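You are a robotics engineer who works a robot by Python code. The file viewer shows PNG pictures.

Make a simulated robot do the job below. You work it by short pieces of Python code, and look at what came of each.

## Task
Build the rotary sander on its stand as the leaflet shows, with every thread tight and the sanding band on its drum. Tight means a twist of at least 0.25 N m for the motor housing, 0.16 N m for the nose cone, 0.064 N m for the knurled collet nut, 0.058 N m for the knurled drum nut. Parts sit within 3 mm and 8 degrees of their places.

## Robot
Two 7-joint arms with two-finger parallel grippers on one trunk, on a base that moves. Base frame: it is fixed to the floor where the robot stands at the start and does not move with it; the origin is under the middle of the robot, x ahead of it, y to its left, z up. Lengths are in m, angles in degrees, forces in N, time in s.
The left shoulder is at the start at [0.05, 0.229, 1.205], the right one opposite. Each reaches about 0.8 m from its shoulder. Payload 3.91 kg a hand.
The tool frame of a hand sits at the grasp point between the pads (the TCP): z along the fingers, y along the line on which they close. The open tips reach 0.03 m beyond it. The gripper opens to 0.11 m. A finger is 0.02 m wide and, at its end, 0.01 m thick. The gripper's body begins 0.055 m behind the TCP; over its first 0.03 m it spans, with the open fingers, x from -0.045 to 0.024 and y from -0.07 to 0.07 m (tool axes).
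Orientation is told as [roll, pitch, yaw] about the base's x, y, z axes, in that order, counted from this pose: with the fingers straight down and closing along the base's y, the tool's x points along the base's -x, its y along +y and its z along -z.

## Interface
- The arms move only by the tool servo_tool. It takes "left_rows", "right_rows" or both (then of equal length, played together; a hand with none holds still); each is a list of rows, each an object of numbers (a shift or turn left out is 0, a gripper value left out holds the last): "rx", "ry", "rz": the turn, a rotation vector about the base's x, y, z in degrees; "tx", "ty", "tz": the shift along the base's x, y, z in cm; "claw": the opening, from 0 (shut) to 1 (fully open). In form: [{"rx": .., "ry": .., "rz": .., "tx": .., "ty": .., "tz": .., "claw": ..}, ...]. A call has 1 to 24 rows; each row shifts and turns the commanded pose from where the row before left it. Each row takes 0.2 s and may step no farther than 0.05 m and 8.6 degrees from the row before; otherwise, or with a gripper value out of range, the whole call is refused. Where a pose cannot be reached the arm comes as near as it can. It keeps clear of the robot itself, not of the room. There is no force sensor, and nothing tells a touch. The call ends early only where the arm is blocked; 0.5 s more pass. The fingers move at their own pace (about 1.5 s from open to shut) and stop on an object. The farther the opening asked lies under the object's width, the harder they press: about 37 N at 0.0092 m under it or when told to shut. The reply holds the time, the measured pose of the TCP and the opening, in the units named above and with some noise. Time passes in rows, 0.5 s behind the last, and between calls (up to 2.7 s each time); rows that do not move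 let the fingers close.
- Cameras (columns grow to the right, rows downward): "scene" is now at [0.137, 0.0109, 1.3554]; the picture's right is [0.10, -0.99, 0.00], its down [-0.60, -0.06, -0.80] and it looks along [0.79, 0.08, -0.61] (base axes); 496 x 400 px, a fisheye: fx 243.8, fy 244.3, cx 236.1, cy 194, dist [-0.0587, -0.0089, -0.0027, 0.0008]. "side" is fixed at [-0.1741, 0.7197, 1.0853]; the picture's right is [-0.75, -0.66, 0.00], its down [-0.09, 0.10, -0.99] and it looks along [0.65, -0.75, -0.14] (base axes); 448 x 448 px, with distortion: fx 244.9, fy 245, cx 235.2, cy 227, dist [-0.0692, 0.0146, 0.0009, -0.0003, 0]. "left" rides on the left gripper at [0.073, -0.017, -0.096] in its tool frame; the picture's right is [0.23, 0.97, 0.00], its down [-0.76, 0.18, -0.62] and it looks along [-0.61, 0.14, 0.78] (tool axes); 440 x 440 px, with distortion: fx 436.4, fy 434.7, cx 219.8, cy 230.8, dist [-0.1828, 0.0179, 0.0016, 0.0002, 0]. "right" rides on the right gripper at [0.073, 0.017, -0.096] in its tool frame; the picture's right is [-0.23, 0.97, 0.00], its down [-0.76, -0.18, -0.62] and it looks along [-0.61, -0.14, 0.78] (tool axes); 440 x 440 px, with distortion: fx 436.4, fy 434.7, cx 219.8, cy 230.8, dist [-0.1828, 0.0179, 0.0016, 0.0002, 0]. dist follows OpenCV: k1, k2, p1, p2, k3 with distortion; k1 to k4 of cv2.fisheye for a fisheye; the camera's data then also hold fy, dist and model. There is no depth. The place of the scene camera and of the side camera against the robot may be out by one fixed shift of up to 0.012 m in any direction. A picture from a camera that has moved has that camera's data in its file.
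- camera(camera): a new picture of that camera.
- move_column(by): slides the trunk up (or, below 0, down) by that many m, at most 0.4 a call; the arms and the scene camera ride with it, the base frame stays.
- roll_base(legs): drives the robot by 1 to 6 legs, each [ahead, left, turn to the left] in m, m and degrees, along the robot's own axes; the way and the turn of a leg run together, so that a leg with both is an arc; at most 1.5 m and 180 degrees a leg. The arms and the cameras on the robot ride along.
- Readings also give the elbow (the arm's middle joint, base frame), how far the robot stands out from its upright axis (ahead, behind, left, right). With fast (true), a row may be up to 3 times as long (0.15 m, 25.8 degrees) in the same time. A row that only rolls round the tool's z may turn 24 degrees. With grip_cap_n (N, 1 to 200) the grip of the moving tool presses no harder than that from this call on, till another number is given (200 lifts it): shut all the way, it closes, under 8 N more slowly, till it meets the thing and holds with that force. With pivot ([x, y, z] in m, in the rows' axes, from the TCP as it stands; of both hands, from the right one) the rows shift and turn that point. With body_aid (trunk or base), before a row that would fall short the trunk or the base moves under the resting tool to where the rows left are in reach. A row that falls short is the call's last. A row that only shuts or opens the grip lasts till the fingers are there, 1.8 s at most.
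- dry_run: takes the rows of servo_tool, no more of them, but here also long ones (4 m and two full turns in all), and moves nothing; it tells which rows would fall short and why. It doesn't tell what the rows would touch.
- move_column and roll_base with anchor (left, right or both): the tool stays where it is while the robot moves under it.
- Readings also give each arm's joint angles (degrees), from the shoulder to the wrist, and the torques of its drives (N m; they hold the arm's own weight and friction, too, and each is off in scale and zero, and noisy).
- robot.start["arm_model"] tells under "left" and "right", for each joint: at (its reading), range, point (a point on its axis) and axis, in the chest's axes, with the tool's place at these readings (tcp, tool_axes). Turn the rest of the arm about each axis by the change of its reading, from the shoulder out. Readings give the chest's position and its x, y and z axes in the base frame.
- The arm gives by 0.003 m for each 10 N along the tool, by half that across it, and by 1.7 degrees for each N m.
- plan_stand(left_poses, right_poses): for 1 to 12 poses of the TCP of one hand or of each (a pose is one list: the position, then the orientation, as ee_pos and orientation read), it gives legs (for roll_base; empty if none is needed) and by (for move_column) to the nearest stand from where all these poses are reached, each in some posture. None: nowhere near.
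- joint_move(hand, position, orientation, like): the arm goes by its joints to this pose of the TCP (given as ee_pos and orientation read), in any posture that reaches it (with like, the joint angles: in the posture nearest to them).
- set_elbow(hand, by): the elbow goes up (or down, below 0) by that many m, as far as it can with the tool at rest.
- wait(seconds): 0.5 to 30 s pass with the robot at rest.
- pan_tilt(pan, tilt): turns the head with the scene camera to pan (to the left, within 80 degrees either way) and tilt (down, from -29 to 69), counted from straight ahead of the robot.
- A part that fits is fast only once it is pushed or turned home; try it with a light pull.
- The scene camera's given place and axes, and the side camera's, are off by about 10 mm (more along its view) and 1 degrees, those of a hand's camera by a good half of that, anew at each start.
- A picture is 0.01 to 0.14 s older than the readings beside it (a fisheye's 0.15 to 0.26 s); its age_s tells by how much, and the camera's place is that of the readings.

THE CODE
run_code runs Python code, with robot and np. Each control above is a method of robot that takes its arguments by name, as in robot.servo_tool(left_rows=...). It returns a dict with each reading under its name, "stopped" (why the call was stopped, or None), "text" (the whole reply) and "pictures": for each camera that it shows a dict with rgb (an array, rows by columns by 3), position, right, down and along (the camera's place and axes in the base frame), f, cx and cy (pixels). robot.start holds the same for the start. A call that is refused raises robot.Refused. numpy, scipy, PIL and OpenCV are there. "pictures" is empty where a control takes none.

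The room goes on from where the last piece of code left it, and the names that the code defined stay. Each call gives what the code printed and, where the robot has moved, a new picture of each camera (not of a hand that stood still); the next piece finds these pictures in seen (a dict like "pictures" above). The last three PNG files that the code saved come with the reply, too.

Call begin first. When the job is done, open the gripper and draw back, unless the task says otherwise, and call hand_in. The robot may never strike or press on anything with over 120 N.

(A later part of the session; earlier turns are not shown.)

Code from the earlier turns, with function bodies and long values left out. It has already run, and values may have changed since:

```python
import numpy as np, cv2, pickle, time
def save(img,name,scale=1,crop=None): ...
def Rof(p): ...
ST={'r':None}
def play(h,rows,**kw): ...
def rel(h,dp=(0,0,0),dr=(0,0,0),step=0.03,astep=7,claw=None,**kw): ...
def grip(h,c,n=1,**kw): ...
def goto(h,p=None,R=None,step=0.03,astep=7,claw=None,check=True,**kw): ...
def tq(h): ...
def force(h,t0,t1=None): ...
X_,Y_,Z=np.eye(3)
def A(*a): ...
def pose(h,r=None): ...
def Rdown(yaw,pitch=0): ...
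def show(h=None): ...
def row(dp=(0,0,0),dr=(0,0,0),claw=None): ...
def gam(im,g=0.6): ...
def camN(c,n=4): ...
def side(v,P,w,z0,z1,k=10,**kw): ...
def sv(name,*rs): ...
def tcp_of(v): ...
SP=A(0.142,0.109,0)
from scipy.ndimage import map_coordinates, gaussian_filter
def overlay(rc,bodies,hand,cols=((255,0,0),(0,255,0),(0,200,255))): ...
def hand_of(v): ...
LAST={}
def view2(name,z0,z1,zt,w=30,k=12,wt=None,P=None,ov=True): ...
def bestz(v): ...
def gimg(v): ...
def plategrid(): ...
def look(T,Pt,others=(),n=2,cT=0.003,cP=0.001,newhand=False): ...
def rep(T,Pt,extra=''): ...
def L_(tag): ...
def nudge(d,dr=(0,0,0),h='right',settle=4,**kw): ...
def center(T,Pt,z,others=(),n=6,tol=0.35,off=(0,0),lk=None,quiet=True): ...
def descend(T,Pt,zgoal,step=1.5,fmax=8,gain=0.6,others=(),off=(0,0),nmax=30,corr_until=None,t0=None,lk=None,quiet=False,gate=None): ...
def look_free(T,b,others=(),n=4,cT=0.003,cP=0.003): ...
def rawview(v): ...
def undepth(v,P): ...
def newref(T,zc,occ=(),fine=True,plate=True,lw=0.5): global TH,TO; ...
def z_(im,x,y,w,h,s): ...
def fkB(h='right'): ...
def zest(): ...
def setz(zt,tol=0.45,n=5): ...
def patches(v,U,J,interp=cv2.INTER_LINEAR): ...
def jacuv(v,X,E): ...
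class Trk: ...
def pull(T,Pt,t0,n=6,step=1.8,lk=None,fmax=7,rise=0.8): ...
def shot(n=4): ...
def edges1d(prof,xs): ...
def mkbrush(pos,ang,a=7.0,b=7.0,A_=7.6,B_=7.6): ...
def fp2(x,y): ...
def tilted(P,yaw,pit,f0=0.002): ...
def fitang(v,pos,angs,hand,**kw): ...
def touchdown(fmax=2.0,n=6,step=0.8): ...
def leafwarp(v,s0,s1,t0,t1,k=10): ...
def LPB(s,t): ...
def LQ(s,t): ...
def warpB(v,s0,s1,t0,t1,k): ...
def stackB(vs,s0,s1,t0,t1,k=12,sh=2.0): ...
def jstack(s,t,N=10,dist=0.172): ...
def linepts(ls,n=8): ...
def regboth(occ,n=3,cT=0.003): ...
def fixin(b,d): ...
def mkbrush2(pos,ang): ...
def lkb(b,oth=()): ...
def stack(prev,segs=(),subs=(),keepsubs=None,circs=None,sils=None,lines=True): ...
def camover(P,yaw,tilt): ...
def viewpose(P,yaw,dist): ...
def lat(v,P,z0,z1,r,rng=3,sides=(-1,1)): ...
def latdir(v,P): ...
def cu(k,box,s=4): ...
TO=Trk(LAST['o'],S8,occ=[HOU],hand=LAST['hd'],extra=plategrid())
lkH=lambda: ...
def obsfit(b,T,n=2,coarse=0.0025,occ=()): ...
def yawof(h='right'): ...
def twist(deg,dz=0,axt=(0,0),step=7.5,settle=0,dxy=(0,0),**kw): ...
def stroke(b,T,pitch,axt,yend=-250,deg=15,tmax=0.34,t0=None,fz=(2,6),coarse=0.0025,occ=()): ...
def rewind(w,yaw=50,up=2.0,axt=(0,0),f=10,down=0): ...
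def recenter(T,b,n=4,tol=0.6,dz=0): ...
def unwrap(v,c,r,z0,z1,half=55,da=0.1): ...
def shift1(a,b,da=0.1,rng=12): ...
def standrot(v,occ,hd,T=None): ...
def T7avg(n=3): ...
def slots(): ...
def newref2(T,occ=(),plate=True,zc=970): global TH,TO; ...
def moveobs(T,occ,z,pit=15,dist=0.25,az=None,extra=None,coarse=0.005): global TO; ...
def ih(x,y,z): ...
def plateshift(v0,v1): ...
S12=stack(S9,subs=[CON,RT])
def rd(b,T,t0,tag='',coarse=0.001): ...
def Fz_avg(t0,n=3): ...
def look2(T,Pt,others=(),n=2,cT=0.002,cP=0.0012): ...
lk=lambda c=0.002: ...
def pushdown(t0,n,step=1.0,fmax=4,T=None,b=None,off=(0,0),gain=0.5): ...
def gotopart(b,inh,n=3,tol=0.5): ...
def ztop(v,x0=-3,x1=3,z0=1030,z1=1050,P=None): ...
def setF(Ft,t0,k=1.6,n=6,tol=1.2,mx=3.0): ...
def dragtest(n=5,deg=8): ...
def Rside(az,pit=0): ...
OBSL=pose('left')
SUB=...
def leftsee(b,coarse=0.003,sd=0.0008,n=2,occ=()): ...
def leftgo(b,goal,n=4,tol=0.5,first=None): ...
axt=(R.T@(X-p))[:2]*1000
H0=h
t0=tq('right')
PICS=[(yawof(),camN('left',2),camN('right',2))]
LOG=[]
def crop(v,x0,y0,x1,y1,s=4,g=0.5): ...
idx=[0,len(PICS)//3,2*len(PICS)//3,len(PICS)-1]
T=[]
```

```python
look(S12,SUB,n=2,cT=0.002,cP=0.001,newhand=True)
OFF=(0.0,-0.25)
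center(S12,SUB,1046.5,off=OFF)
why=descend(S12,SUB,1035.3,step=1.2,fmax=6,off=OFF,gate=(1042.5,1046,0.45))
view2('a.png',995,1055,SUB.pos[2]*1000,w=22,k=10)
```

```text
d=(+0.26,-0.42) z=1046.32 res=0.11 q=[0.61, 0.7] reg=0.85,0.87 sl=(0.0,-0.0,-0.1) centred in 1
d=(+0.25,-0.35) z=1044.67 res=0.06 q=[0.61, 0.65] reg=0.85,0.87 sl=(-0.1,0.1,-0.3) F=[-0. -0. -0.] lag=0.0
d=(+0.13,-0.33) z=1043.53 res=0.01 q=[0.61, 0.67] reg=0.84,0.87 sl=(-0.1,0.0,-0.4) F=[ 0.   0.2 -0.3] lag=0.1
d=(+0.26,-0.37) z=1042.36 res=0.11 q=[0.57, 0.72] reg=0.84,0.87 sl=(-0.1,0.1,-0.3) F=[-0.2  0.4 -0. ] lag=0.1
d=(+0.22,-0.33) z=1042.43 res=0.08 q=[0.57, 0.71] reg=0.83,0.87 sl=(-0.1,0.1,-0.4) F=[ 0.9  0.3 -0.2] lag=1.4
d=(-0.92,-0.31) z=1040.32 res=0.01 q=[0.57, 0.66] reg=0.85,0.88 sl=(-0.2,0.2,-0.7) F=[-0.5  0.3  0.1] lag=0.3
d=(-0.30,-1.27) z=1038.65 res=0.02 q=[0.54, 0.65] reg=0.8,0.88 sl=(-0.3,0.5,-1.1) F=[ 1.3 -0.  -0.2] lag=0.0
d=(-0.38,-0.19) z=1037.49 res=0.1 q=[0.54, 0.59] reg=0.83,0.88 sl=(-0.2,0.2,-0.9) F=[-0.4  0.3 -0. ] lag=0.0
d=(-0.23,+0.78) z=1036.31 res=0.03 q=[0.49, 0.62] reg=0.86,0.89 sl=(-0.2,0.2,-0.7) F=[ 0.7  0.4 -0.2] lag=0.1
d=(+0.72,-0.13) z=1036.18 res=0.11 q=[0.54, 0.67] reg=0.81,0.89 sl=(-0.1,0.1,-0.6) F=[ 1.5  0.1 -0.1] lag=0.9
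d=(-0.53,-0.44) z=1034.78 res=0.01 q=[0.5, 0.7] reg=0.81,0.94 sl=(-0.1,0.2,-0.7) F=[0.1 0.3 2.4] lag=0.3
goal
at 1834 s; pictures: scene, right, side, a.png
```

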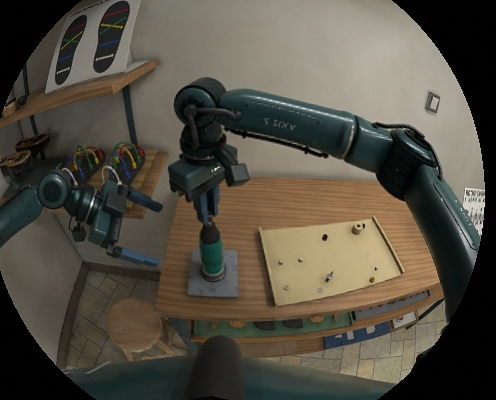

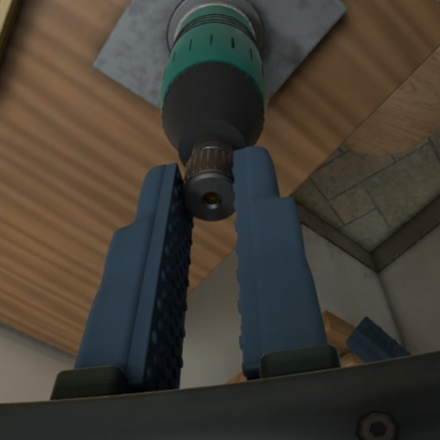

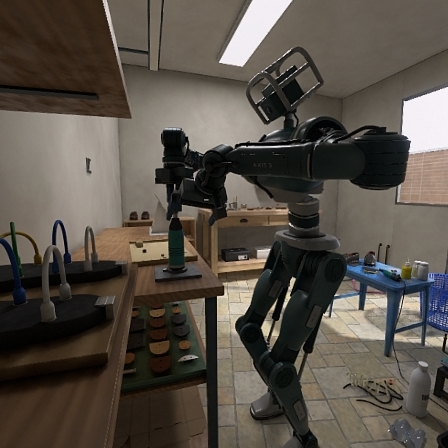

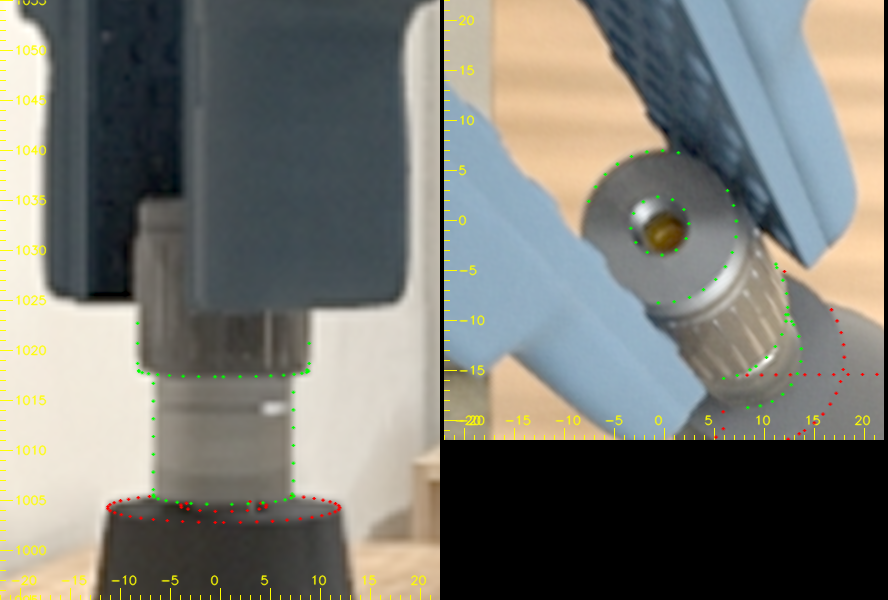

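```python
t0=LAST['t0']
for i in range(8):
    nudge(-Z*0.0012);f=Fz_avg(t0,1);look(S12,SUB,n=1,cT=0.002,cP=0.001);rep(S12,SUB,f'F={np.round(f,1)}')
    if f[2]>14: break
for i in range(14):
    nudge(Z*0.0012);f=Fz_avg(t0,2);look(S12,SUB,n=1,cT=0.002,cP=0.0015);rep(S12,SUB,f'F={np.round(f,1)}')
    if SUB.pos[2]>1.0378 or f[2]<-3: break
view2('a.png',995,1055,SUB.pos[2]*1000,w=22,k=10)
```

```text
d=(-0.42,-0.38) z=1034.77 res=0.03 q=[0.48, 0.69] reg=0.81,0.94 sl=(-0.1,0.2,-0.8) F=[0.4 0.2 2.2]
d=(-0.51,-0.53) z=1034.74 res=0.01 q=[0.48, 0.67] reg=0.8,0.94 sl=(-0.1,0.2,-0.7) F=[ 0.3 -0.1  4.2]
d=(+0.40,+0.51) z=1034.68 res=0.08 q=[0.5, 0.71] reg=0.83,0.94 sl=(-0.1,0.1,-0.7) F=[0.7 0.3 7.1]
d=(-0.01,+0.43) z=1034.64 res=0.11 q=[0.47, 0.65] reg=0.82,0.95 sl=(-0.2,0.2,-0.8) F=[0.7 0.2 9. ]
d=(-0.49,+0.27) z=1034.61 res=0.01 q=[0.47, 0.72] reg=0.83,0.95 sl=(-0.1,0.2,-0.6) F=[ 0.4  0.6 10.3]
d=(-0.29,+0.13) z=1034.55 res=0.02 q=[0.45, 0.69] reg=0.81,0.94 sl=(-0.2,0.3,-0.7) F=[ 0.6 -0.2 13.7]
d=(-0.22,+0.81) z=1034.48 res=0.06 q=[0.42, 0.65] reg=0.81,0.93 sl=(-0.3,0.5,-1.0) F=[ 0.5  0.2 15.4]
d=(-0.57,+0.51) z=1034.58 res=0.04 q=[0.43, 0.65] reg=0.81,0.93 sl=(-0.4,0.6,-1.1) F=[ 0.3  0.1 12.1]
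d=(-0.06,+0.46) z=1034.63 res=0.06 q=[0.48, 0.71] reg=0.82,0.94 sl=(-0.1,0.1,-0.6) F=[ 0.1  0.2 10.4]
d=(+0.60,+0.32) z=1034.63 res=0.01 q=[0.5, 0.69] reg=0.82,0.94 sl=(-0.1,0.1,-0.4) F=[0.1 0.2 9. ]
d=(+0.68,+0.29) z=1034.71 res=0.01 q=[0.52, 0.67] reg=0.81,0.94 sl=(-0.0,-0.0,-0.3) F=[0.9 0.  5.7]
d=(+0.62,+0.22) z=1034.80 res=0.02 q=[0.52, 0.71] reg=0.8,0.95 sl=(-0.1,0.0,-0.4) F=[0.7 0.3 4. ]
d=(+0.70,+0.11) z=1034.79 res=0.04 q=[0.52, 0.76] reg=0.8,0.94 sl=(-0.0,-0.0,-0.3) F=[0.5 0.2 2.7]
d=(+0.49,+0.06) z=1034.82 res=0.01 q=[0.52, 0.65] reg=0.79,0.94 sl=(-0.1,0.2,-0.6) F=[0.5 0.4 0.4]
d=(+0.14,+0.11) z=1035.83 res=0.05 q=[0.5, 0.63] reg=0.82,0.91 sl=(-0.2,0.3,-0.7) F=[0.4 0.  0. ]
d=(+0.04,+0.12) z=1036.76 res=0.03 q=[0.51, 0.72] reg=0.83,0.88 sl=(-0.2,0.3,-0.6) F=[ 0.6  0.1 -0.1]
d=(+0.11,+1.00) z=1038.50 res=0.04 q=[0.58, 0.59] reg=0.85,0.86 sl=(-0.2,0.2,-0.6) F=[ 0.9  0.4 -0.1]
at 1861 s; pictures: scene, right, side, a.png
```

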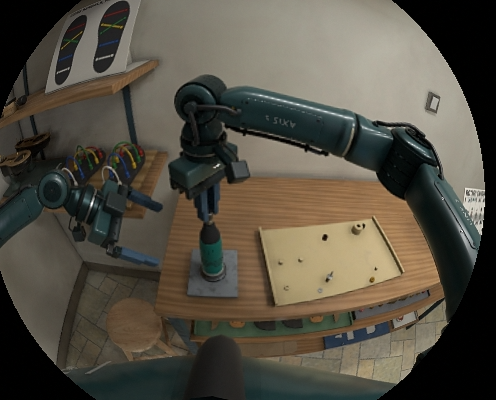

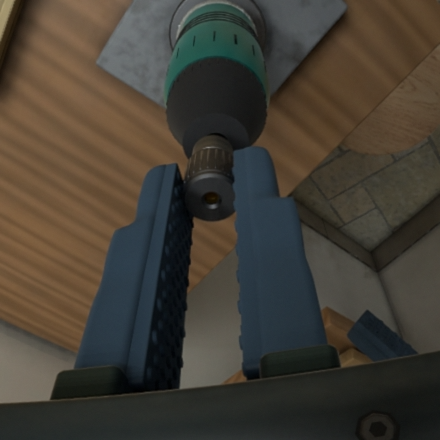

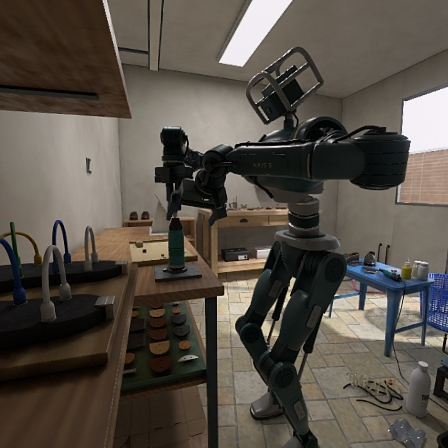

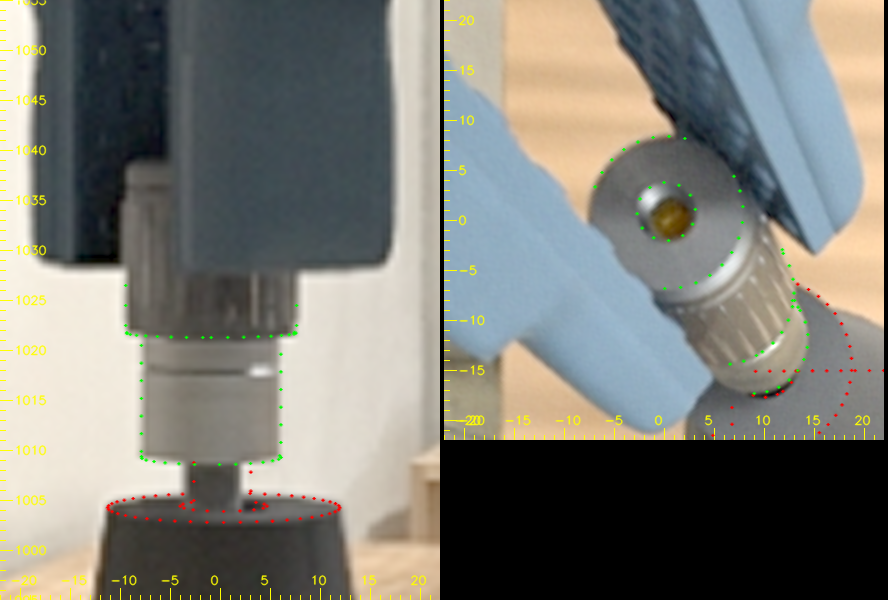

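```python
for i in range(7):
    e=(S12.pos+A(OFF[0],OFF[1],0)/1000-SUB.pos)*[1,1,0]*0.4
    nudge(Z*0.0008+e);f=Fz_avg(t0,3);look(S12,SUB,n=1,cT=0.002,cP=0.0015);rep(S12,SUB,f'F={np.round(f,1)}')
    if SUB.pos[2]>1.0415 or f[2]<-2.5: break
view2('a.png',995,1055,SUB.pos[2]*1000,w=22,k=10,ov=False)
```

```text
d=(+0.11,+0.03) z=1039.40 res=0.0 q=[0.56, 0.69] reg=0.86,0.87 sl=(-0.1,0.1,-0.5) F=[ 0.4  0.1 -0.1]
d=(-1.07,-0.00) z=1039.27 res=0.06 q=[0.56, 0.71] reg=0.83,0.88 sl=(-0.2,0.3,-0.6) F=[-0.4  0.3 -0.2]
d=(-0.23,-0.05) z=1040.16 res=0.03 q=[0.57, 0.63] reg=0.84,0.87 sl=(-0.2,0.4,-0.9) F=[ 0.8  0.1 -0.1]
d=(+1.04,-0.97) z=1041.95 res=0.06 q=[0.59, 0.63] reg=0.81,0.87 sl=(-0.2,0.3,-0.6) F=[ 0.9 -0.1  0. ]
at 1869 s; pictures: scene, right, side, a.png
```

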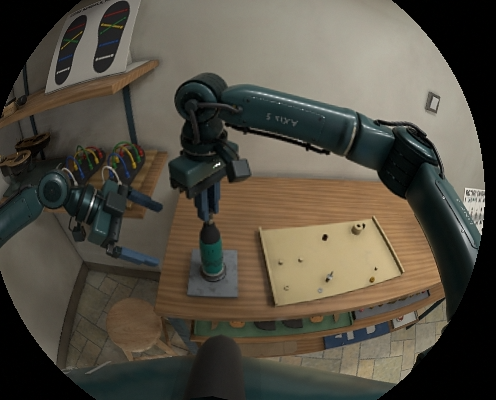

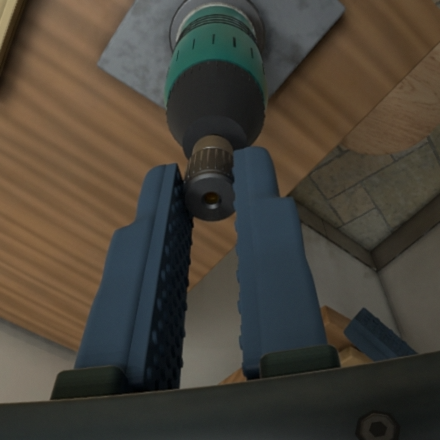

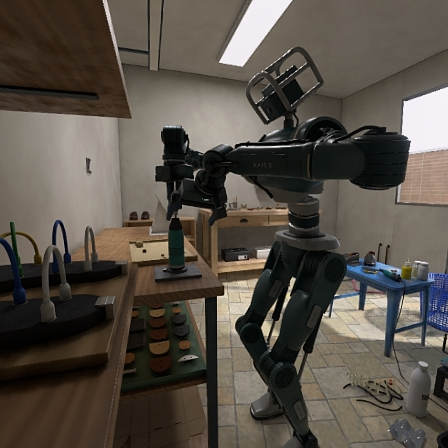

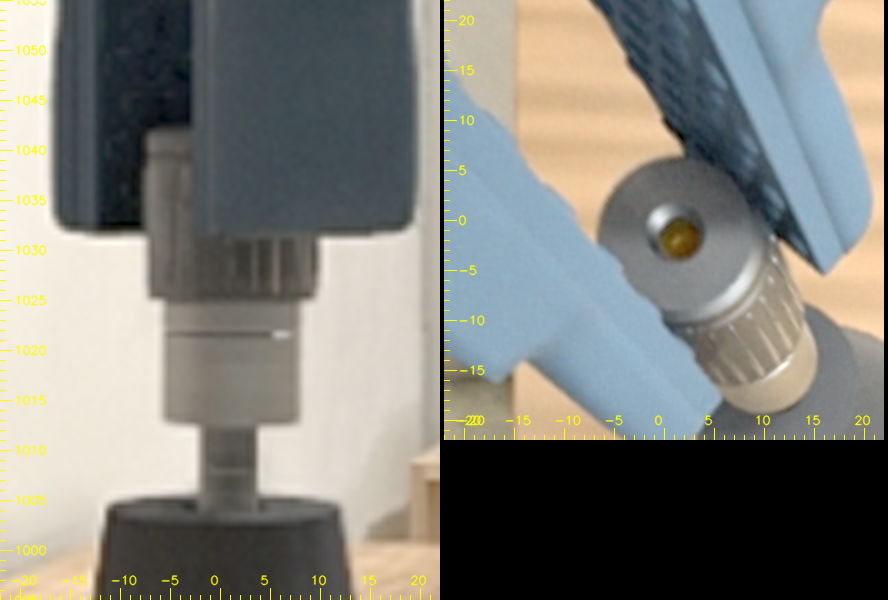

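```python
def lkS(): look(S12,SUB,n=1,cT=0.002,cP=0.0015)
def downto(F,step=0.7,nmax=30,quiet=True,b=None,lk=None,off=None):
    b=b or SUB;lk=lk or lkS;off=OFF if off is None else off
    for i in range(nmax):
        e=(S12.pos+A(off[0],off[1],0)/1000-b.pos)*[1,1,0]*0.3
        nudge(-Z*step/1000+e);f=Fz_avg(t0,1);lk()
        if not quiet: rep(S12,b,f'F={np.round(f,1)}')
        if f[2]>F: break
    rep(S12,b,f'F={np.round(f,1)}')
def pulltest(zstop,step=1.0,fstop=-1.0,b=None,lk=None):
    b=b or SUB;lk=lk or lkS;out=[]
    for i in range(30):
        nudge(Z*step/1000);f=Fz_avg(t0,2);lk();out.append((round(b.pos[2]*1000,1),round(f[2],1)))
        if b.pos[2]*1000>zstop or f[2]<fstop-2.5: break
    print('pull',[(float(a),float(c)) for a,c in out])
downto(1.5,0.5,quiet=False)
nudge(Z*0.0006)
grip('right',0.25);play('right',[row()]*8)
o=camN('left',4);o=TO.reg(o,[],(*pose('right'),0.027),coarse=0.004,sd=0.0004);print(o['reg'])
sv('a.png',side(TO.v,SP,14,1000,1040,18),side(o,SP,14,1000,1040,18))
```

```text
d=(+0.12,+0.05) z=1041.84 res=0.04 q=[0.6, 0.72] reg=0.85,0.87 sl=(-0.2,0.2,-0.6) F=[-0.   0.3 -0.1]
d=(-0.01,+0.05) z=1040.70 res=0.04 q=[0.59, 0.67] reg=0.86,0.87 sl=(-0.1,0.2,-0.5) F=[ 0.8  0.5 -0.2]
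d=(+0.03,+0.07) z=1039.47 res=0.06 q=[0.56, 0.66] reg=0.86,0.87 sl=(-0.1,0.1,-0.4) F=[ 0.1  0.5 -0.3]
d=(-0.01,+0.08) z=1039.50 res=0.04 q=[0.56, 0.65] reg=0.85,0.87 sl=(-0.1,0.2,-0.5) F=[ 0.3  0.4 -0.4]
d=(-0.03,-0.86) z=1039.38 res=0.04 q=[0.58, 0.72] reg=0.83,0.88 sl=(-0.2,0.3,-0.7) F=[ 0.5 -0.2 -0.3]
d=(-0.08,-0.89) z=1039.40 res=0.03 q=[0.58, 0.72] reg=0.82,0.88 sl=(-0.2,0.3,-0.6) F=[ 0.   0.8 -0.2]
d=(+0.12,-0.84) z=1038.20 res=0.07 q=[0.55, 0.72] reg=0.8,0.88 sl=(-0.2,0.4,-0.8) F=[ 0.3 -0.1 -0. ]
d=(+0.11,-0.89) z=1038.22 res=0.11 q=[0.57, 0.73] reg=0.8,0.88 sl=(-0.2,0.4,-0.7) F=[ 0.8  0.1 -0.1]
d=(-0.02,+0.14) z=1037.08 res=0.02 q=[0.55, 0.68] reg=0.84,0.88 sl=(-0.1,0.2,-0.5) F=[ 0.   0.5 -0.2]
d=(-0.04,+0.19) z=1035.92 res=0.0 q=[0.52, 0.62] reg=0.83,0.91 sl=(-0.1,0.1,-0.5) F=[ 0.2  0.6 -0.2]
d=(+0.01,+0.27) z=1036.83 res=0.04 q=[0.53, 0.7] reg=0.84,0.88 sl=(-0.1,0.1,-0.6) F=[0.6 0.3 0.2]
d=(-0.06,-0.70) z=1035.60 res=0.07 q=[0.52, 0.64] reg=0.79,0.93 sl=(-0.1,0.2,-0.7) F=[ 0.6  0.2 -0.3]
d=(-0.13,-0.72) z=1035.64 res=0.08 q=[0.52, 0.64] reg=0.79,0.93 sl=(-0.1,0.2,-0.7) F=[ 0.4  0.4 -0.2]
d=(+1.22,+0.20) z=1034.76 res=0.03 q=[0.56, 0.68] reg=0.8,0.93 sl=(-0.2,0.3,-0.6) F=[0.9 0.1 0.8]
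d=(+1.16,+0.20) z=1034.74 res=0.01 q=[0.54, 0.65] reg=0.81,0.92 sl=(-0.2,0.3,-0.8) F=[ 0.7 -0.1  1.1]
d=(-0.15,+0.10) z=1034.82 res=0.04 q=[0.48, 0.75] reg=0.79,0.94 sl=(-0.3,0.5,-1.2) F=[0.4 0.3 2.4]
d=(-0.15,+0.10) z=1034.82 res=0.04 q=[0.48, 0.75] reg=0.79,0.94 sl=(-0.3,0.5,-1.2) F=[0.4 0.3 2.4]
(array([-0.55,  1.19, -0.01]), 701, np.float64(0.91))
at 1895 s; pictures: scene, right, side, a.png
```

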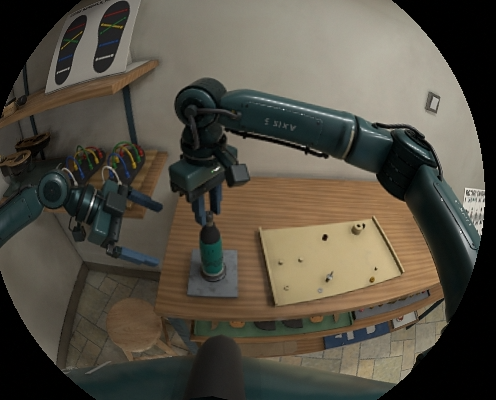

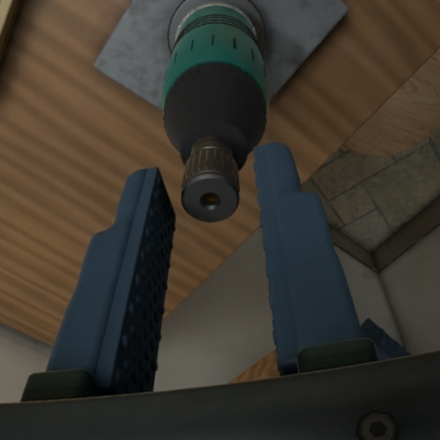

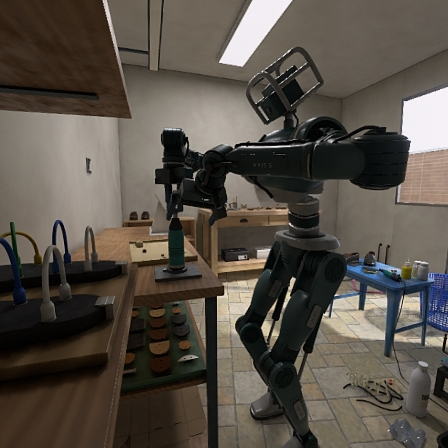

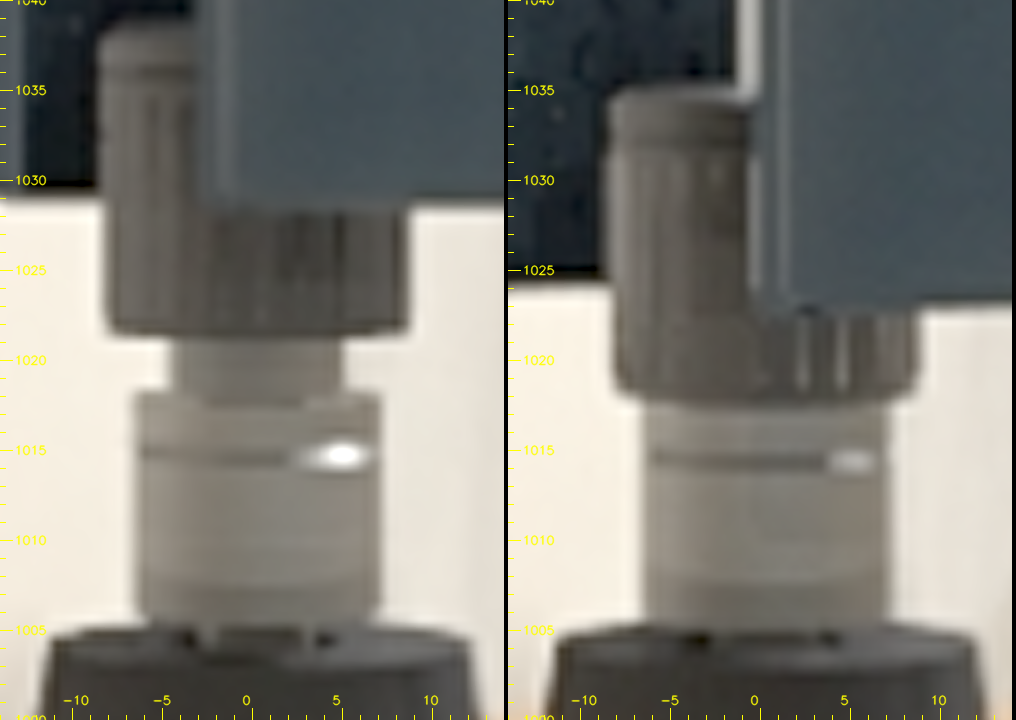

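```python
grip('right',0.0,grip_cap_n=30);print(ST['r']['right_gripper_width'],Fz_avg(t0,2))
look(S12,SUB,n=2,cT=0.002,cP=0.002,newhand=True);rep(S12,SUB)
pulltest(1037.5)
```

```text
0.0159 [0.5983 0.181  0.4807]
d=(+0.47,-0.27) z=1034.89 res=0.13 q=[0.54, 0.69] reg=0.8,0.94 sl=(0.2,-0.1,0.1) 
pull [(1035.8, -0.1), (1036.9, -0.0), (1037.8, -0.2)]
at 1901 s; pictures: scene, right, side
```

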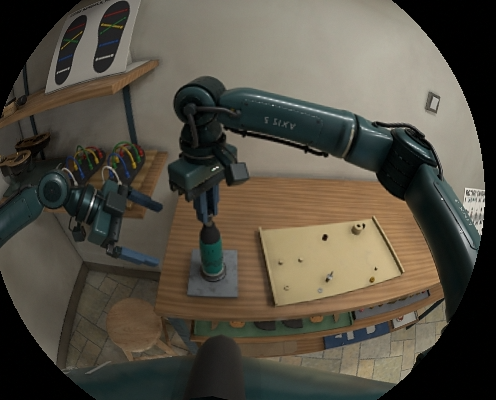

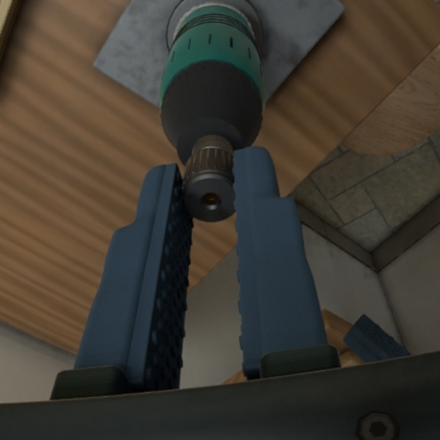

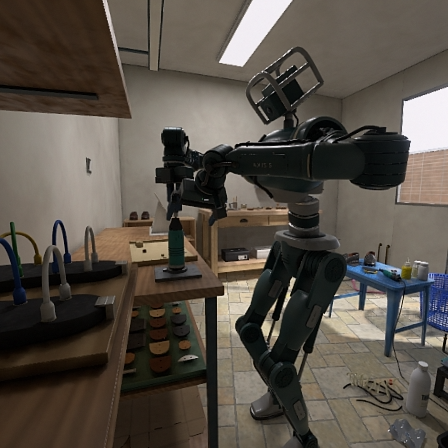

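```python
downto(1.0,0.6)
h=camN('right',1);p,R=tcp_of(h);axt=(R.T@(h['position']+Rof(h)@SUB.inhand-p))[:2]*1000;print(axt)
out=[]
for i in range(14):
    r=twist(20,axt=axt,step=7);f=Fz_avg(t0,1);out.append((int(yawof()),r['right_joint torques'][6],round(float(f[2]),1)))
print(out)
fz=[]
for i in range(5):
    nudge(Z*0.001);fz.append((round(float(Fz_avg(t0,2)[2]),1),pose('right')[0][2]))
print(fz)
o=camN('left',3);o=TO.reg(o,[],(*pose('right'),0.016),coarse=0.004,sd=0.0004);print(o['reg'])
sv('a.png',side(o,SP,14,1000,1040,18))
```

```text
d=(+0.55,-0.89) z=1034.81 res=0.08 q=[0.55, 0.74] reg=0.78,0.94 sl=(0.1,-0.1,0.3) F=[ 1.2 -0.1  1.9]
[ 0.3714 -0.086 ]
[(29, 0.16, 0.4), (10, 0.17, 2.3), (-10, 0.19, 0.3), (-30, 0.19, 0.3), (-50, 0.19, 0.6), (-70, 0.19, 0.5), (-90, 0.19, 1.0), (-110, 0.17, 0.4), (-130, 0.17, 0.0), (-150, 0.16, 2.5), (-170, 0.16, 0.6), (-190, 0.2, 0.4), (-210, 0.2, 0.6), (-230, 0.11, 0.4)]
[(-0.1, np.float64(1.0522)), (-0.3, np.float64(1.0538)), (-0.2, np.float64(1.0538)), (-0.1, np.float64(1.0566)), (-0.2, np.float64(1.0579))]
(array([-0.53,  1.19,  0.01]), 700, np.float64(0.85))
at 1936 s; pictures: scene, right, side, a.png
```

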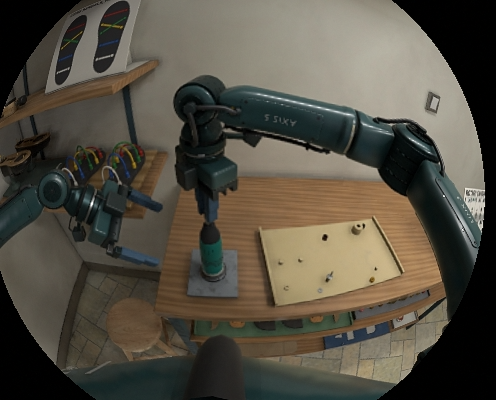

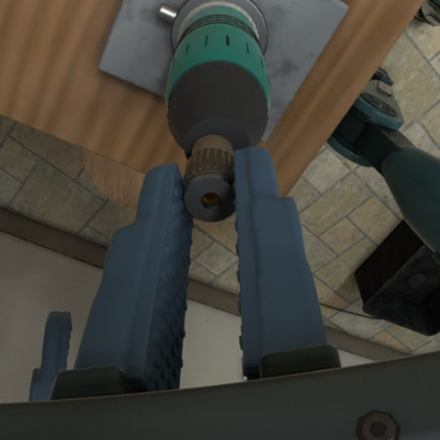

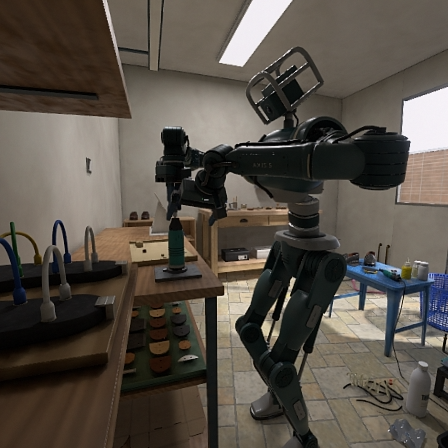

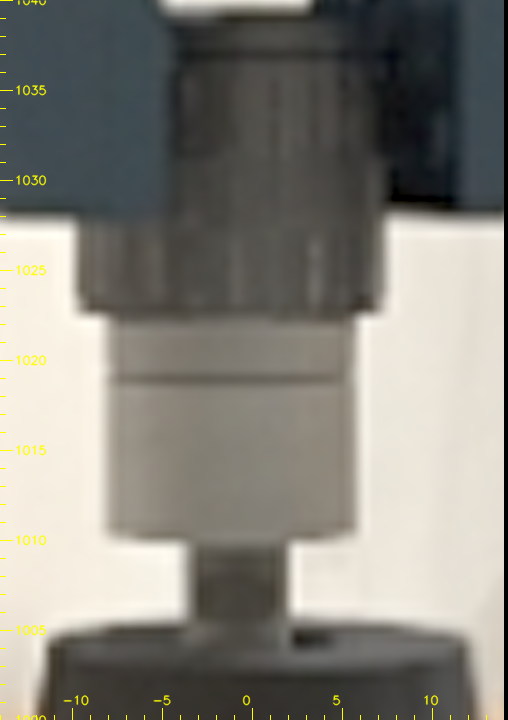

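```python
twist(-(50-yawof()),axt=axt,step=10)
look(S12,SUB,n=1,cT=0.003,cP=0.002);rep(S12,SUB)
downto(1.0,0.7);nudge(Z*0.0005)
grip('right',0.28)
rel('right',Z*0.016,step=0.005)
grip('right',0.0,grip_cap_n=20)
print(ST['r']['right_gripper_width'])
def groove(o,z0=1011,z1=1022):
    rc=side(o,SP,4,z0,z1,20,grid=0);g=rc.raw[:,20:110].mean((1,2));g=gaussian_filter(g,2)-gaussian_filter(g,16);k=int(np.argmin(g[20:-20]))+20;return round(z1-k/20,2)
def oreg(n=2,w=None):
    o=camN('left',n);return TO.reg(o,[],(*pose('right'),ST['r']['right_gripper_width']),coarse=0.002,sd=0.0004)
print('ref',groove(TO.v,1011,1017.5),'now',groove(oreg(),1011,1017.5))
nudge(-Z*0.002);t0=tq('right')
for i in range(26):
    nudge(-Z*0.0012);f=Fz_avg(t0,1);print(np.round(f,1),np.round(pose('right')[0]*1000,1),groove(oreg(),1011,1017.5))
    if f[2]>33: break
sv('a.png',side(oreg(),SP,20,1000,1050,14))
```

```text
d=(+0.52,-0.37) z=1039.10 res=0.03 q=[0.59, 0.6] reg=0.82,0.87 sl=(0.1,-0.1,0.3) 
d=(-0.27,-0.51) z=1034.82 res=0.04 q=[0.49, 0.76] reg=0.81,0.94 sl=(-0.1,0.2,-0.2) F=[0.4 0.2 2.1]
0.0
ref 1014.5 now 1014.3
[-1.1  0.5 -0.1] [ 140.7  111.5 1065.8] 1014.3
[0.5 0.2 0.7] [ 141.6  111.7 1064.6] 1014.35
[0.  0.2 2. ] [ 141.5  111.5 1064.5] 1014.3
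[-0.2  0.1  3.8] [ 141.5  111.4 1064.4] 1014.25
[0.4 0.5 8.9] [ 141.1  112.  1064.9] 1014.15
[0.1 0.4 8.6] [ 141.1  112.  1064.9] 1014.15
[ 0.4 -0.3 10.3] [ 138.8  111.7 1064.3] 1014.1
[-0.5  0.5 11.9] [ 139.2  111.5 1064.3] 1014.1
[-0.5  0.3 13.5] [ 138.8  111.8 1064.2] 1014.1
[-0.6  0.8 16.6] [ 140.1  111.6 1065. ] 1014.1
[ 0.3  0.  16.8] [ 139.8  111.4 1064.4] 1014.1
[ 0.   0.3 19.8] [ 139.9  111.2 1064.3] 1013.9
[ 0.1  0.8 21.9] [ 139.5  111.1 1064.3] 1013.7
[-0.2  0.7 25. ] [ 138.7  111.4 1064.4] 1013.75
[ 1.   0.1 26.7] [ 138.5  111.2 1064.4] 1013.75
[-0.7  0.6 26.2] [ 140.4  110.1 1064.3] 1013.8
[ 1.   0.4 29.3] [ 139.4  110.9 1063. ] 1013.5
[-0.5  0.4 31.3] [ 139.8  110.5 1063. ] 1013.5
[ 1.9  0.2 33.1] [ 139.4  110.4 1063. ] 1013.55
at 1986 s; pictures: scene, right, side, a.png
```

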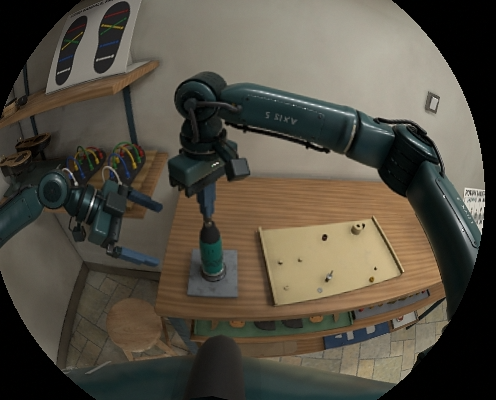

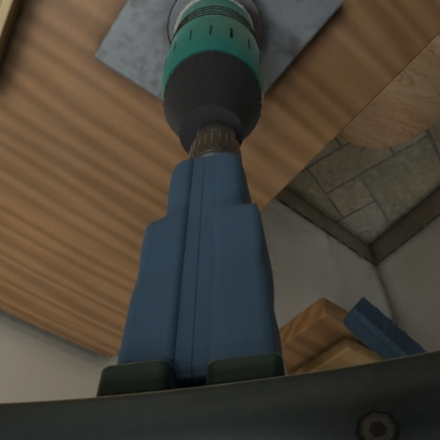

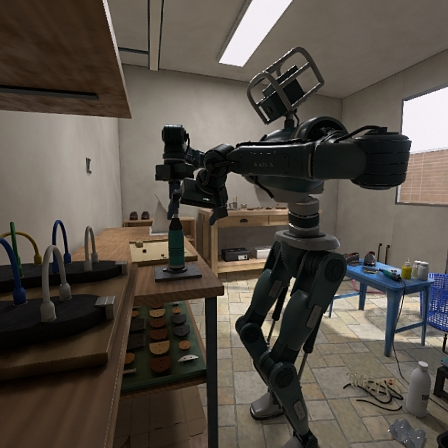

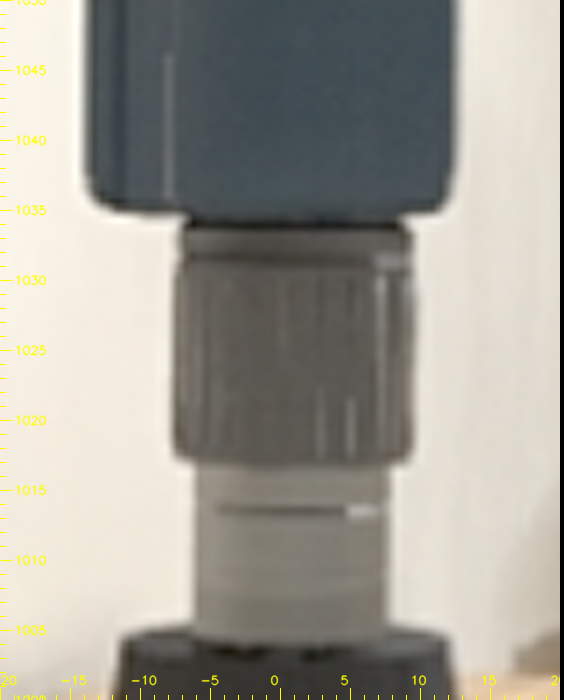

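```python
for i in range(5):
    nudge(Z*0.005);print(np.round(Fz_avg(t0,1),1),groove(oreg(),1011,1017.5))
grip('right',0.28)
goto('right',A(SP[0]-0.001,SP[1]+0.002,1.056),Rdown(50),step=0.004)
def lookfree_gripping(b):
    pass
gotopart(SUB,SUB.inhand)
t0=tq('right')
grip('right',0.0,grip_cap_n=30);print(ST['r']['right_gripper_width'],Fz_avg(t0,2))
look(S12,SUB,n=2,cT=0.002,cP=0.002,newhand=True);rep(S12,SUB)
pulltest(1037.5)
```

```text
[ 2.6  0.1 24.7] 1013.4
[-1.   0.5 18.1] 1013.6
[-0.8  0.3 11.9] 1013.8
[0.  0.  3.5] 1014.15
[-0.5  0.6  0.3] 1014.25
e [ 0.58  1.21 -5.5 ]
e [-0.66 -0.63  0.89]
e [ 0.42 -0.55 -0.32]
0.0154 [ 1.7657 -0.1891 -0.435 ]
d=(+0.19,-0.35) z=1034.89 res=0.03 q=[0.54, 0.72] reg=0.83,0.94 sl=(0.6,-0.5,0.3) 
pull [(1035.8, -0.6), (1036.8, -0.6), (1037.6, -0.6)]
at 2004 s; pictures: scene, right, side
```

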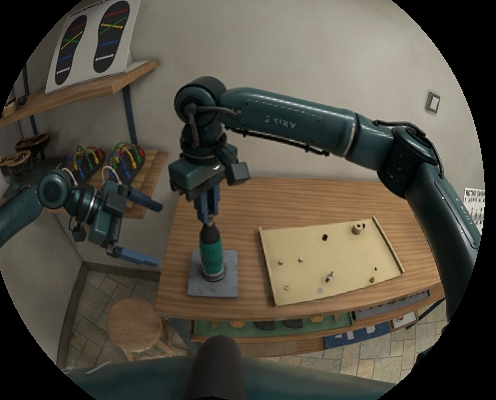

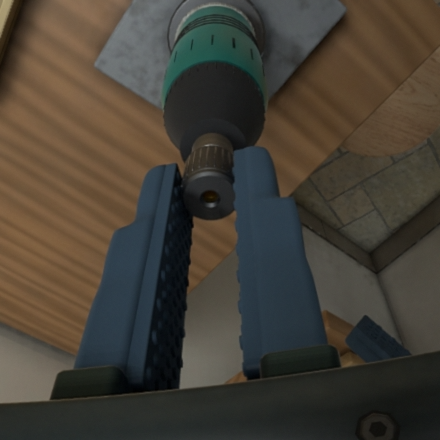

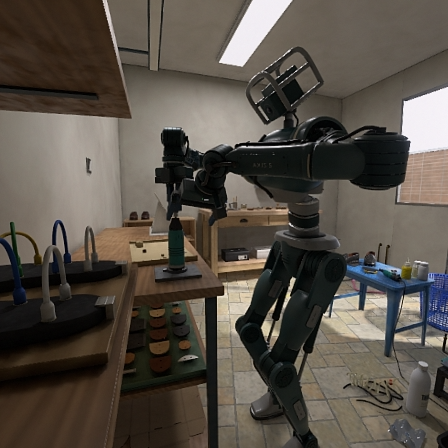

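```python
pulltest(1047,step=1.5)
rel('right',Z*0.02,step=0.005);play('right',[row()]*8);rel('right',-Z*0.018,step=0.005)
look(S12,SUB,n=2,cT=0.003,cP=0.002);rep(S12,SUB)
center(S12,SUB,1046.5,off=OFF)
why=descend(S12,SUB,1034.0,step=1.0,fmax=9,off=OFF,gate=(1042.5,1046,0.45),gain=0.3);t0=LAST['t0']
pulltest(1037.5,step=1.2)
```

```text
pull [(1038.5, -0.6), (1040.3, -0.6), (1042.5, -0.3), (1043.7, -0.6), (1045.3, -0.5), (1046.9, -0.5), (1047.8, -0.5)]
d=(+1.93,-1.08) z=1050.88 res=0.22 q=[0.32, 0.56] reg=0.87,0.85 sl=(0.1,0.1,0.3) 
d=(-0.28,-0.28) z=1046.08 res=0.29 q=[0.35, 0.59] reg=0.86,0.87 sl=(0.1,0.0,0.4) centred in 2
d=(-0.63,+0.33) z=1045.90 res=0.26 q=[0.32, 0.56] reg=0.89,0.87 sl=(0.1,0.1,0.3) F=[-0. -0. -0.] lag=0.8
d=(-0.40,+0.88) z=1045.74 res=0.3 q=[0.32, 0.57] reg=0.87,0.87 sl=(0.1,0.0,0.5) F=[-0.3  0.1 -0. ] lag=0.6
d=(-0.32,+0.96) z=1045.78 res=0.3 q=[0.33, 0.58] reg=0.87,0.87 sl=(0.2,0.0,0.5) F=[ 0.6  0.  -0.1] lag=0.6
d=(+0.61,-0.02) z=1045.58 res=0.27 q=[0.33, 0.57] reg=0.87,0.87 sl=(0.0,0.1,0.2) F=[1.2 0.1 0.1] lag=0.3
d=(+0.38,-0.58) z=1045.39 res=0.24 q=[0.33, 0.54] reg=0.85,0.87 sl=(-0.0,0.2,0.0) F=[1.1 0.6 0. ] lag=0.1
d=(+0.34,-0.63) z=1045.48 res=0.25 q=[0.34, 0.56] reg=0.86,0.87 sl=(-0.0,0.2,0.1) F=[-0.   0.7  0.2] lag=0.2
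d=(+0.36,-0.61) z=1045.43 res=0.25 q=[0.34, 0.57] reg=0.85,0.87 sl=(-0.0,0.2,0.1) F=[0.2 0.4 0. ] lag=0.1
d=(+0.37,-0.62) z=1045.46 res=0.27 q=[0.34, 0.55] reg=0.86,0.87 sl=(-0.0,0.2,0.1) F=[ 0.2  0.3 -0.1] lag=0.1
d=(-0.38,-0.55) z=1045.56 res=0.21 q=[0.33, 0.61] reg=0.83,0.88 sl=(0.1,0.0,0.3) F=[ 0.6 -0.1 -0.9] lag=0.2
d=(-0.53,-0.54) z=1046.19 res=0.18 q=[0.32, 0.61] reg=0.86,0.88 sl=(0.1,0.1,0.2) F=[0.2 0.4 0. ] lag=0.8
d=(-0.72,+0.33) z=1044.98 res=0.27 q=[0.36, 0.58] reg=0.89,0.88 sl=(0.2,-0.2,0.8) F=[0.5 0.5 0.2] lag=0.5
d=(-0.73,+0.37) z=1045.03 res=0.26 q=[0.35, 0.58] reg=0.9,0.88 sl=(0.2,-0.2,0.8) F=[-0.   0.4 -0.3] lag=0.5
d=(-0.71,-0.57) z=1044.79 res=0.19 q=[0.33, 0.58] reg=0.84,0.88 sl=(0.0,0.1,0.1) F=[0.3 0.3 0.1] lag=0.2
d=(+0.33,-0.59) z=1044.64 res=0.27 q=[0.36, 0.54] reg=0.86,0.87 sl=(0.1,0.1,0.4) F=[0.6 0.6 0.1] lag=0.1
d=(+0.45,+0.47) z=1044.48 res=0.24 q=[0.34, 0.58] reg=0.89,0.87 sl=(0.2,-0.1,0.6) F=[ 0.1  0.1 -0.1] lag=0.0
d=(+0.49,+0.51) z=1044.48 res=0.26 q=[0.33, 0.58] reg=0.88,0.87 sl=(0.2,-0.1,0.6) F=[0.2 0.  0.1] lag=0.0
d=(+0.02,-0.74) z=1044.29 res=0.38 q=[0.35, 0.58] reg=0.83,0.87 sl=(-0.0,0.3,0.1) F=[ 0.7 -0.  -0.1] lag=0.0
d=(-0.10,-0.72) z=1044.34 res=0.34 q=[0.35, 0.54] reg=0.83,0.87 sl=(-0.1,0.4,-0.1) F=[ 0.8  0.3 -0.1] lag=0.0
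d=(-0.12,-0.70) z=1044.34 res=0.3 q=[0.35, 0.54] reg=0.83,0.87 sl=(-0.2,0.5,-0.2) F=[ 0.5 -0.  -0.2] lag=0.0
d=(-0.12,-0.71) z=1044.35 res=0.31 q=[0.35, 0.53] reg=0.83,0.87 sl=(-0.2,0.5,-0.2) F=[0.3 0.3 0.2] lag=0.0
d=(-0.12,-0.69) z=1044.35 res=0.3 q=[0.36, 0.54] reg=0.83,0.87 sl=(-0.2,0.5,-0.3) F=[0.3 0.6 0.4] lag=0.0
d=(+0.57,+0.62) z=1045.29 res=0.23 q=[0.36, 0.53] reg=0.9,0.87 sl=(0.3,-0.2,0.7) F=[ 0.8  0.3 -0.1] lag=1.0
d=(+0.60,+0.60) z=1045.23 res=0.25 q=[0.35, 0.53] reg=0.9,0.87 sl=(0.3,-0.2,0.8) F=[0.2 0.2 0.1] lag=0.8
d=(-0.73,-0.48) z=1045.01 res=0.27 q=[0.35, 0.53] reg=0.87,0.88 sl=(0.1,0.1,0.3) F=[ 0.5  0.2 -0.1] lag=0.5
d=(-0.68,-0.44) z=1045.02 res=0.29 q=[0.35, 0.53] reg=0.86,0.88 sl=(0.1,0.1,0.4) F=[ 0.3  0.3 -0.2] lag=0.5
d=(-0.50,-0.37) z=1043.77 res=0.26 q=[0.35, 0.57] reg=0.86,0.88 sl=(0.1,-0.0,0.4) F=[-0.1  0.2 -0.3] lag=0.0
d=(-0.32,-0.22) z=1044.76 res=0.19 q=[0.34, 0.54] reg=0.87,0.87 sl=(0.1,0.0,0.2) F=[1.  0.1 0.1] lag=1.0
d=(-0.60,-0.46) z=1043.50 res=0.34 q=[0.35, 0.55] reg=0.86,0.88 sl=(0.1,0.1,0.4) F=[-0.2  0.2 -0.4] lag=0.6
d=(+0.44,-0.32) z=1043.37 res=0.18 q=[0.33, 0.6] reg=0.86,0.87 sl=(-0.1,0.3,-0.2) F=[ 1.2 -0.2 -0.2] lag=0.4
d=(+0.44,-1.29) z=1042.28 res=0.12 q=[0.38, 0.62] reg=0.87,0.87 sl=(0.1,-0.1,0.2) F=[-0.1  0.1 -0.1] lag=0.3
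nmax
pull [(1044.1, -0.1)]
at 2057 s; pictures: scene, right, side
```

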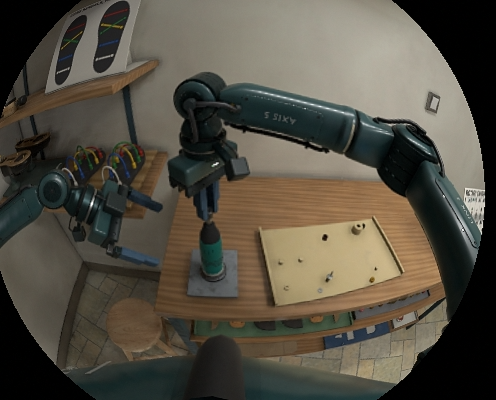

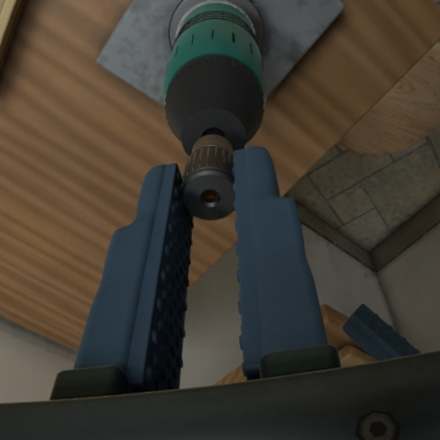

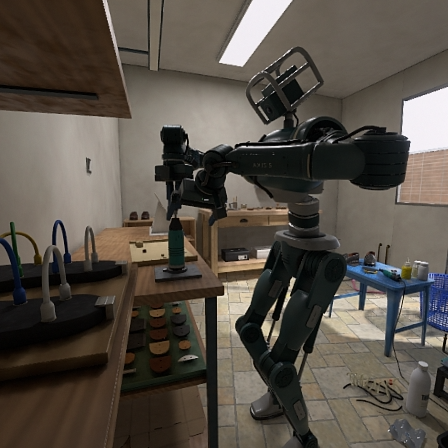

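```python
look(S12,SUB,n=4,cT=0.002,cP=0.001);rep(S12,SUB);show('right')
view2('a.png',1000,1050,SUB.pos[2]*1000,w=18,k=16,wt=24)
save(np.hstack([crop(H0,160,110,260,230,6),crop(LAST['h'],160,110,260,230,6)]),'b.png')
```

```text
d=(+0.53,-0.38) z=1044.07 res=0.27 q=[0.35, 0.58] reg=0.86,0.87 sl=(0.1,-0.0,0.5) 
right [ 139.5  111.7 1061.5] [ 0.2  0.  49.9] w 0.0153 q [  92    6  -84   83  -89   96 -154] el [0.43 0.02 1.22]
at 2057 s; pictures: a.png, b.png
```

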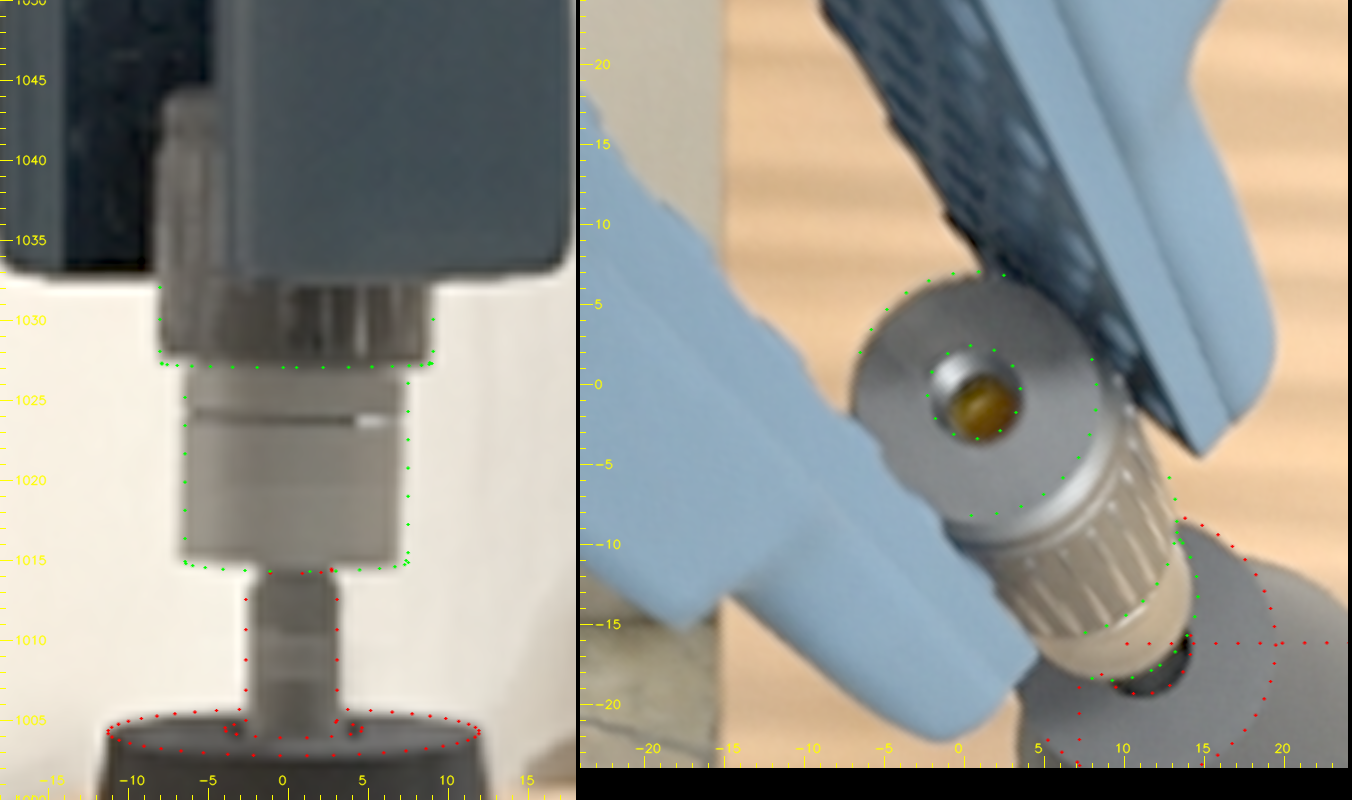

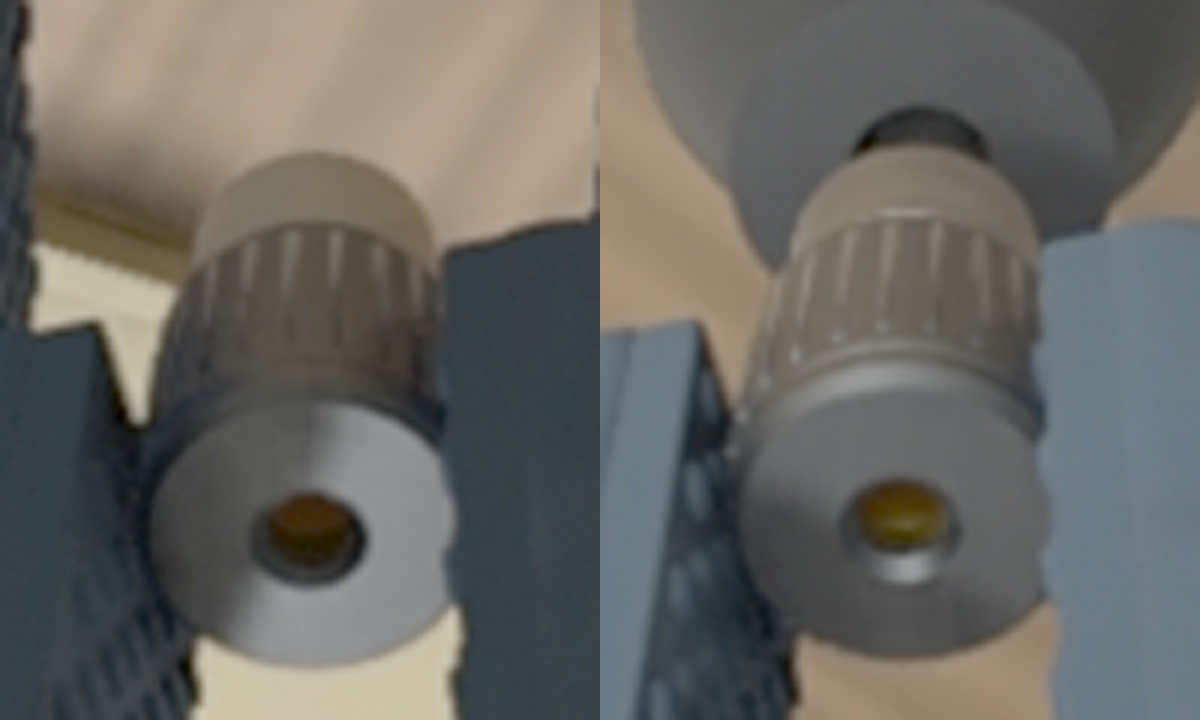

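```python
def lkS(): look(S12,SUB,n=1,cT=0.002,cP=0.0015)
downto(9,1.0,off=(0.3,-0.5),quiet=True)
pulltest(1037.5,step=1.2)
```

```text
d=(+0.08,-0.24) z=1034.64 res=0.22 q=[0.28, 0.57] reg=0.83,0.95 sl=(-0.2,0.4,-0.3) F=[0.7 0.5 9.1]
pull [(1034.6, 7.5), (1034.6, 5.8), (1034.8, 4.2), (1034.8, 2.6), (1034.8, 0.6), (1036.1, 0.2), (1037.7, 0.2)]
at 2089 s; pictures: scene, right, side
```

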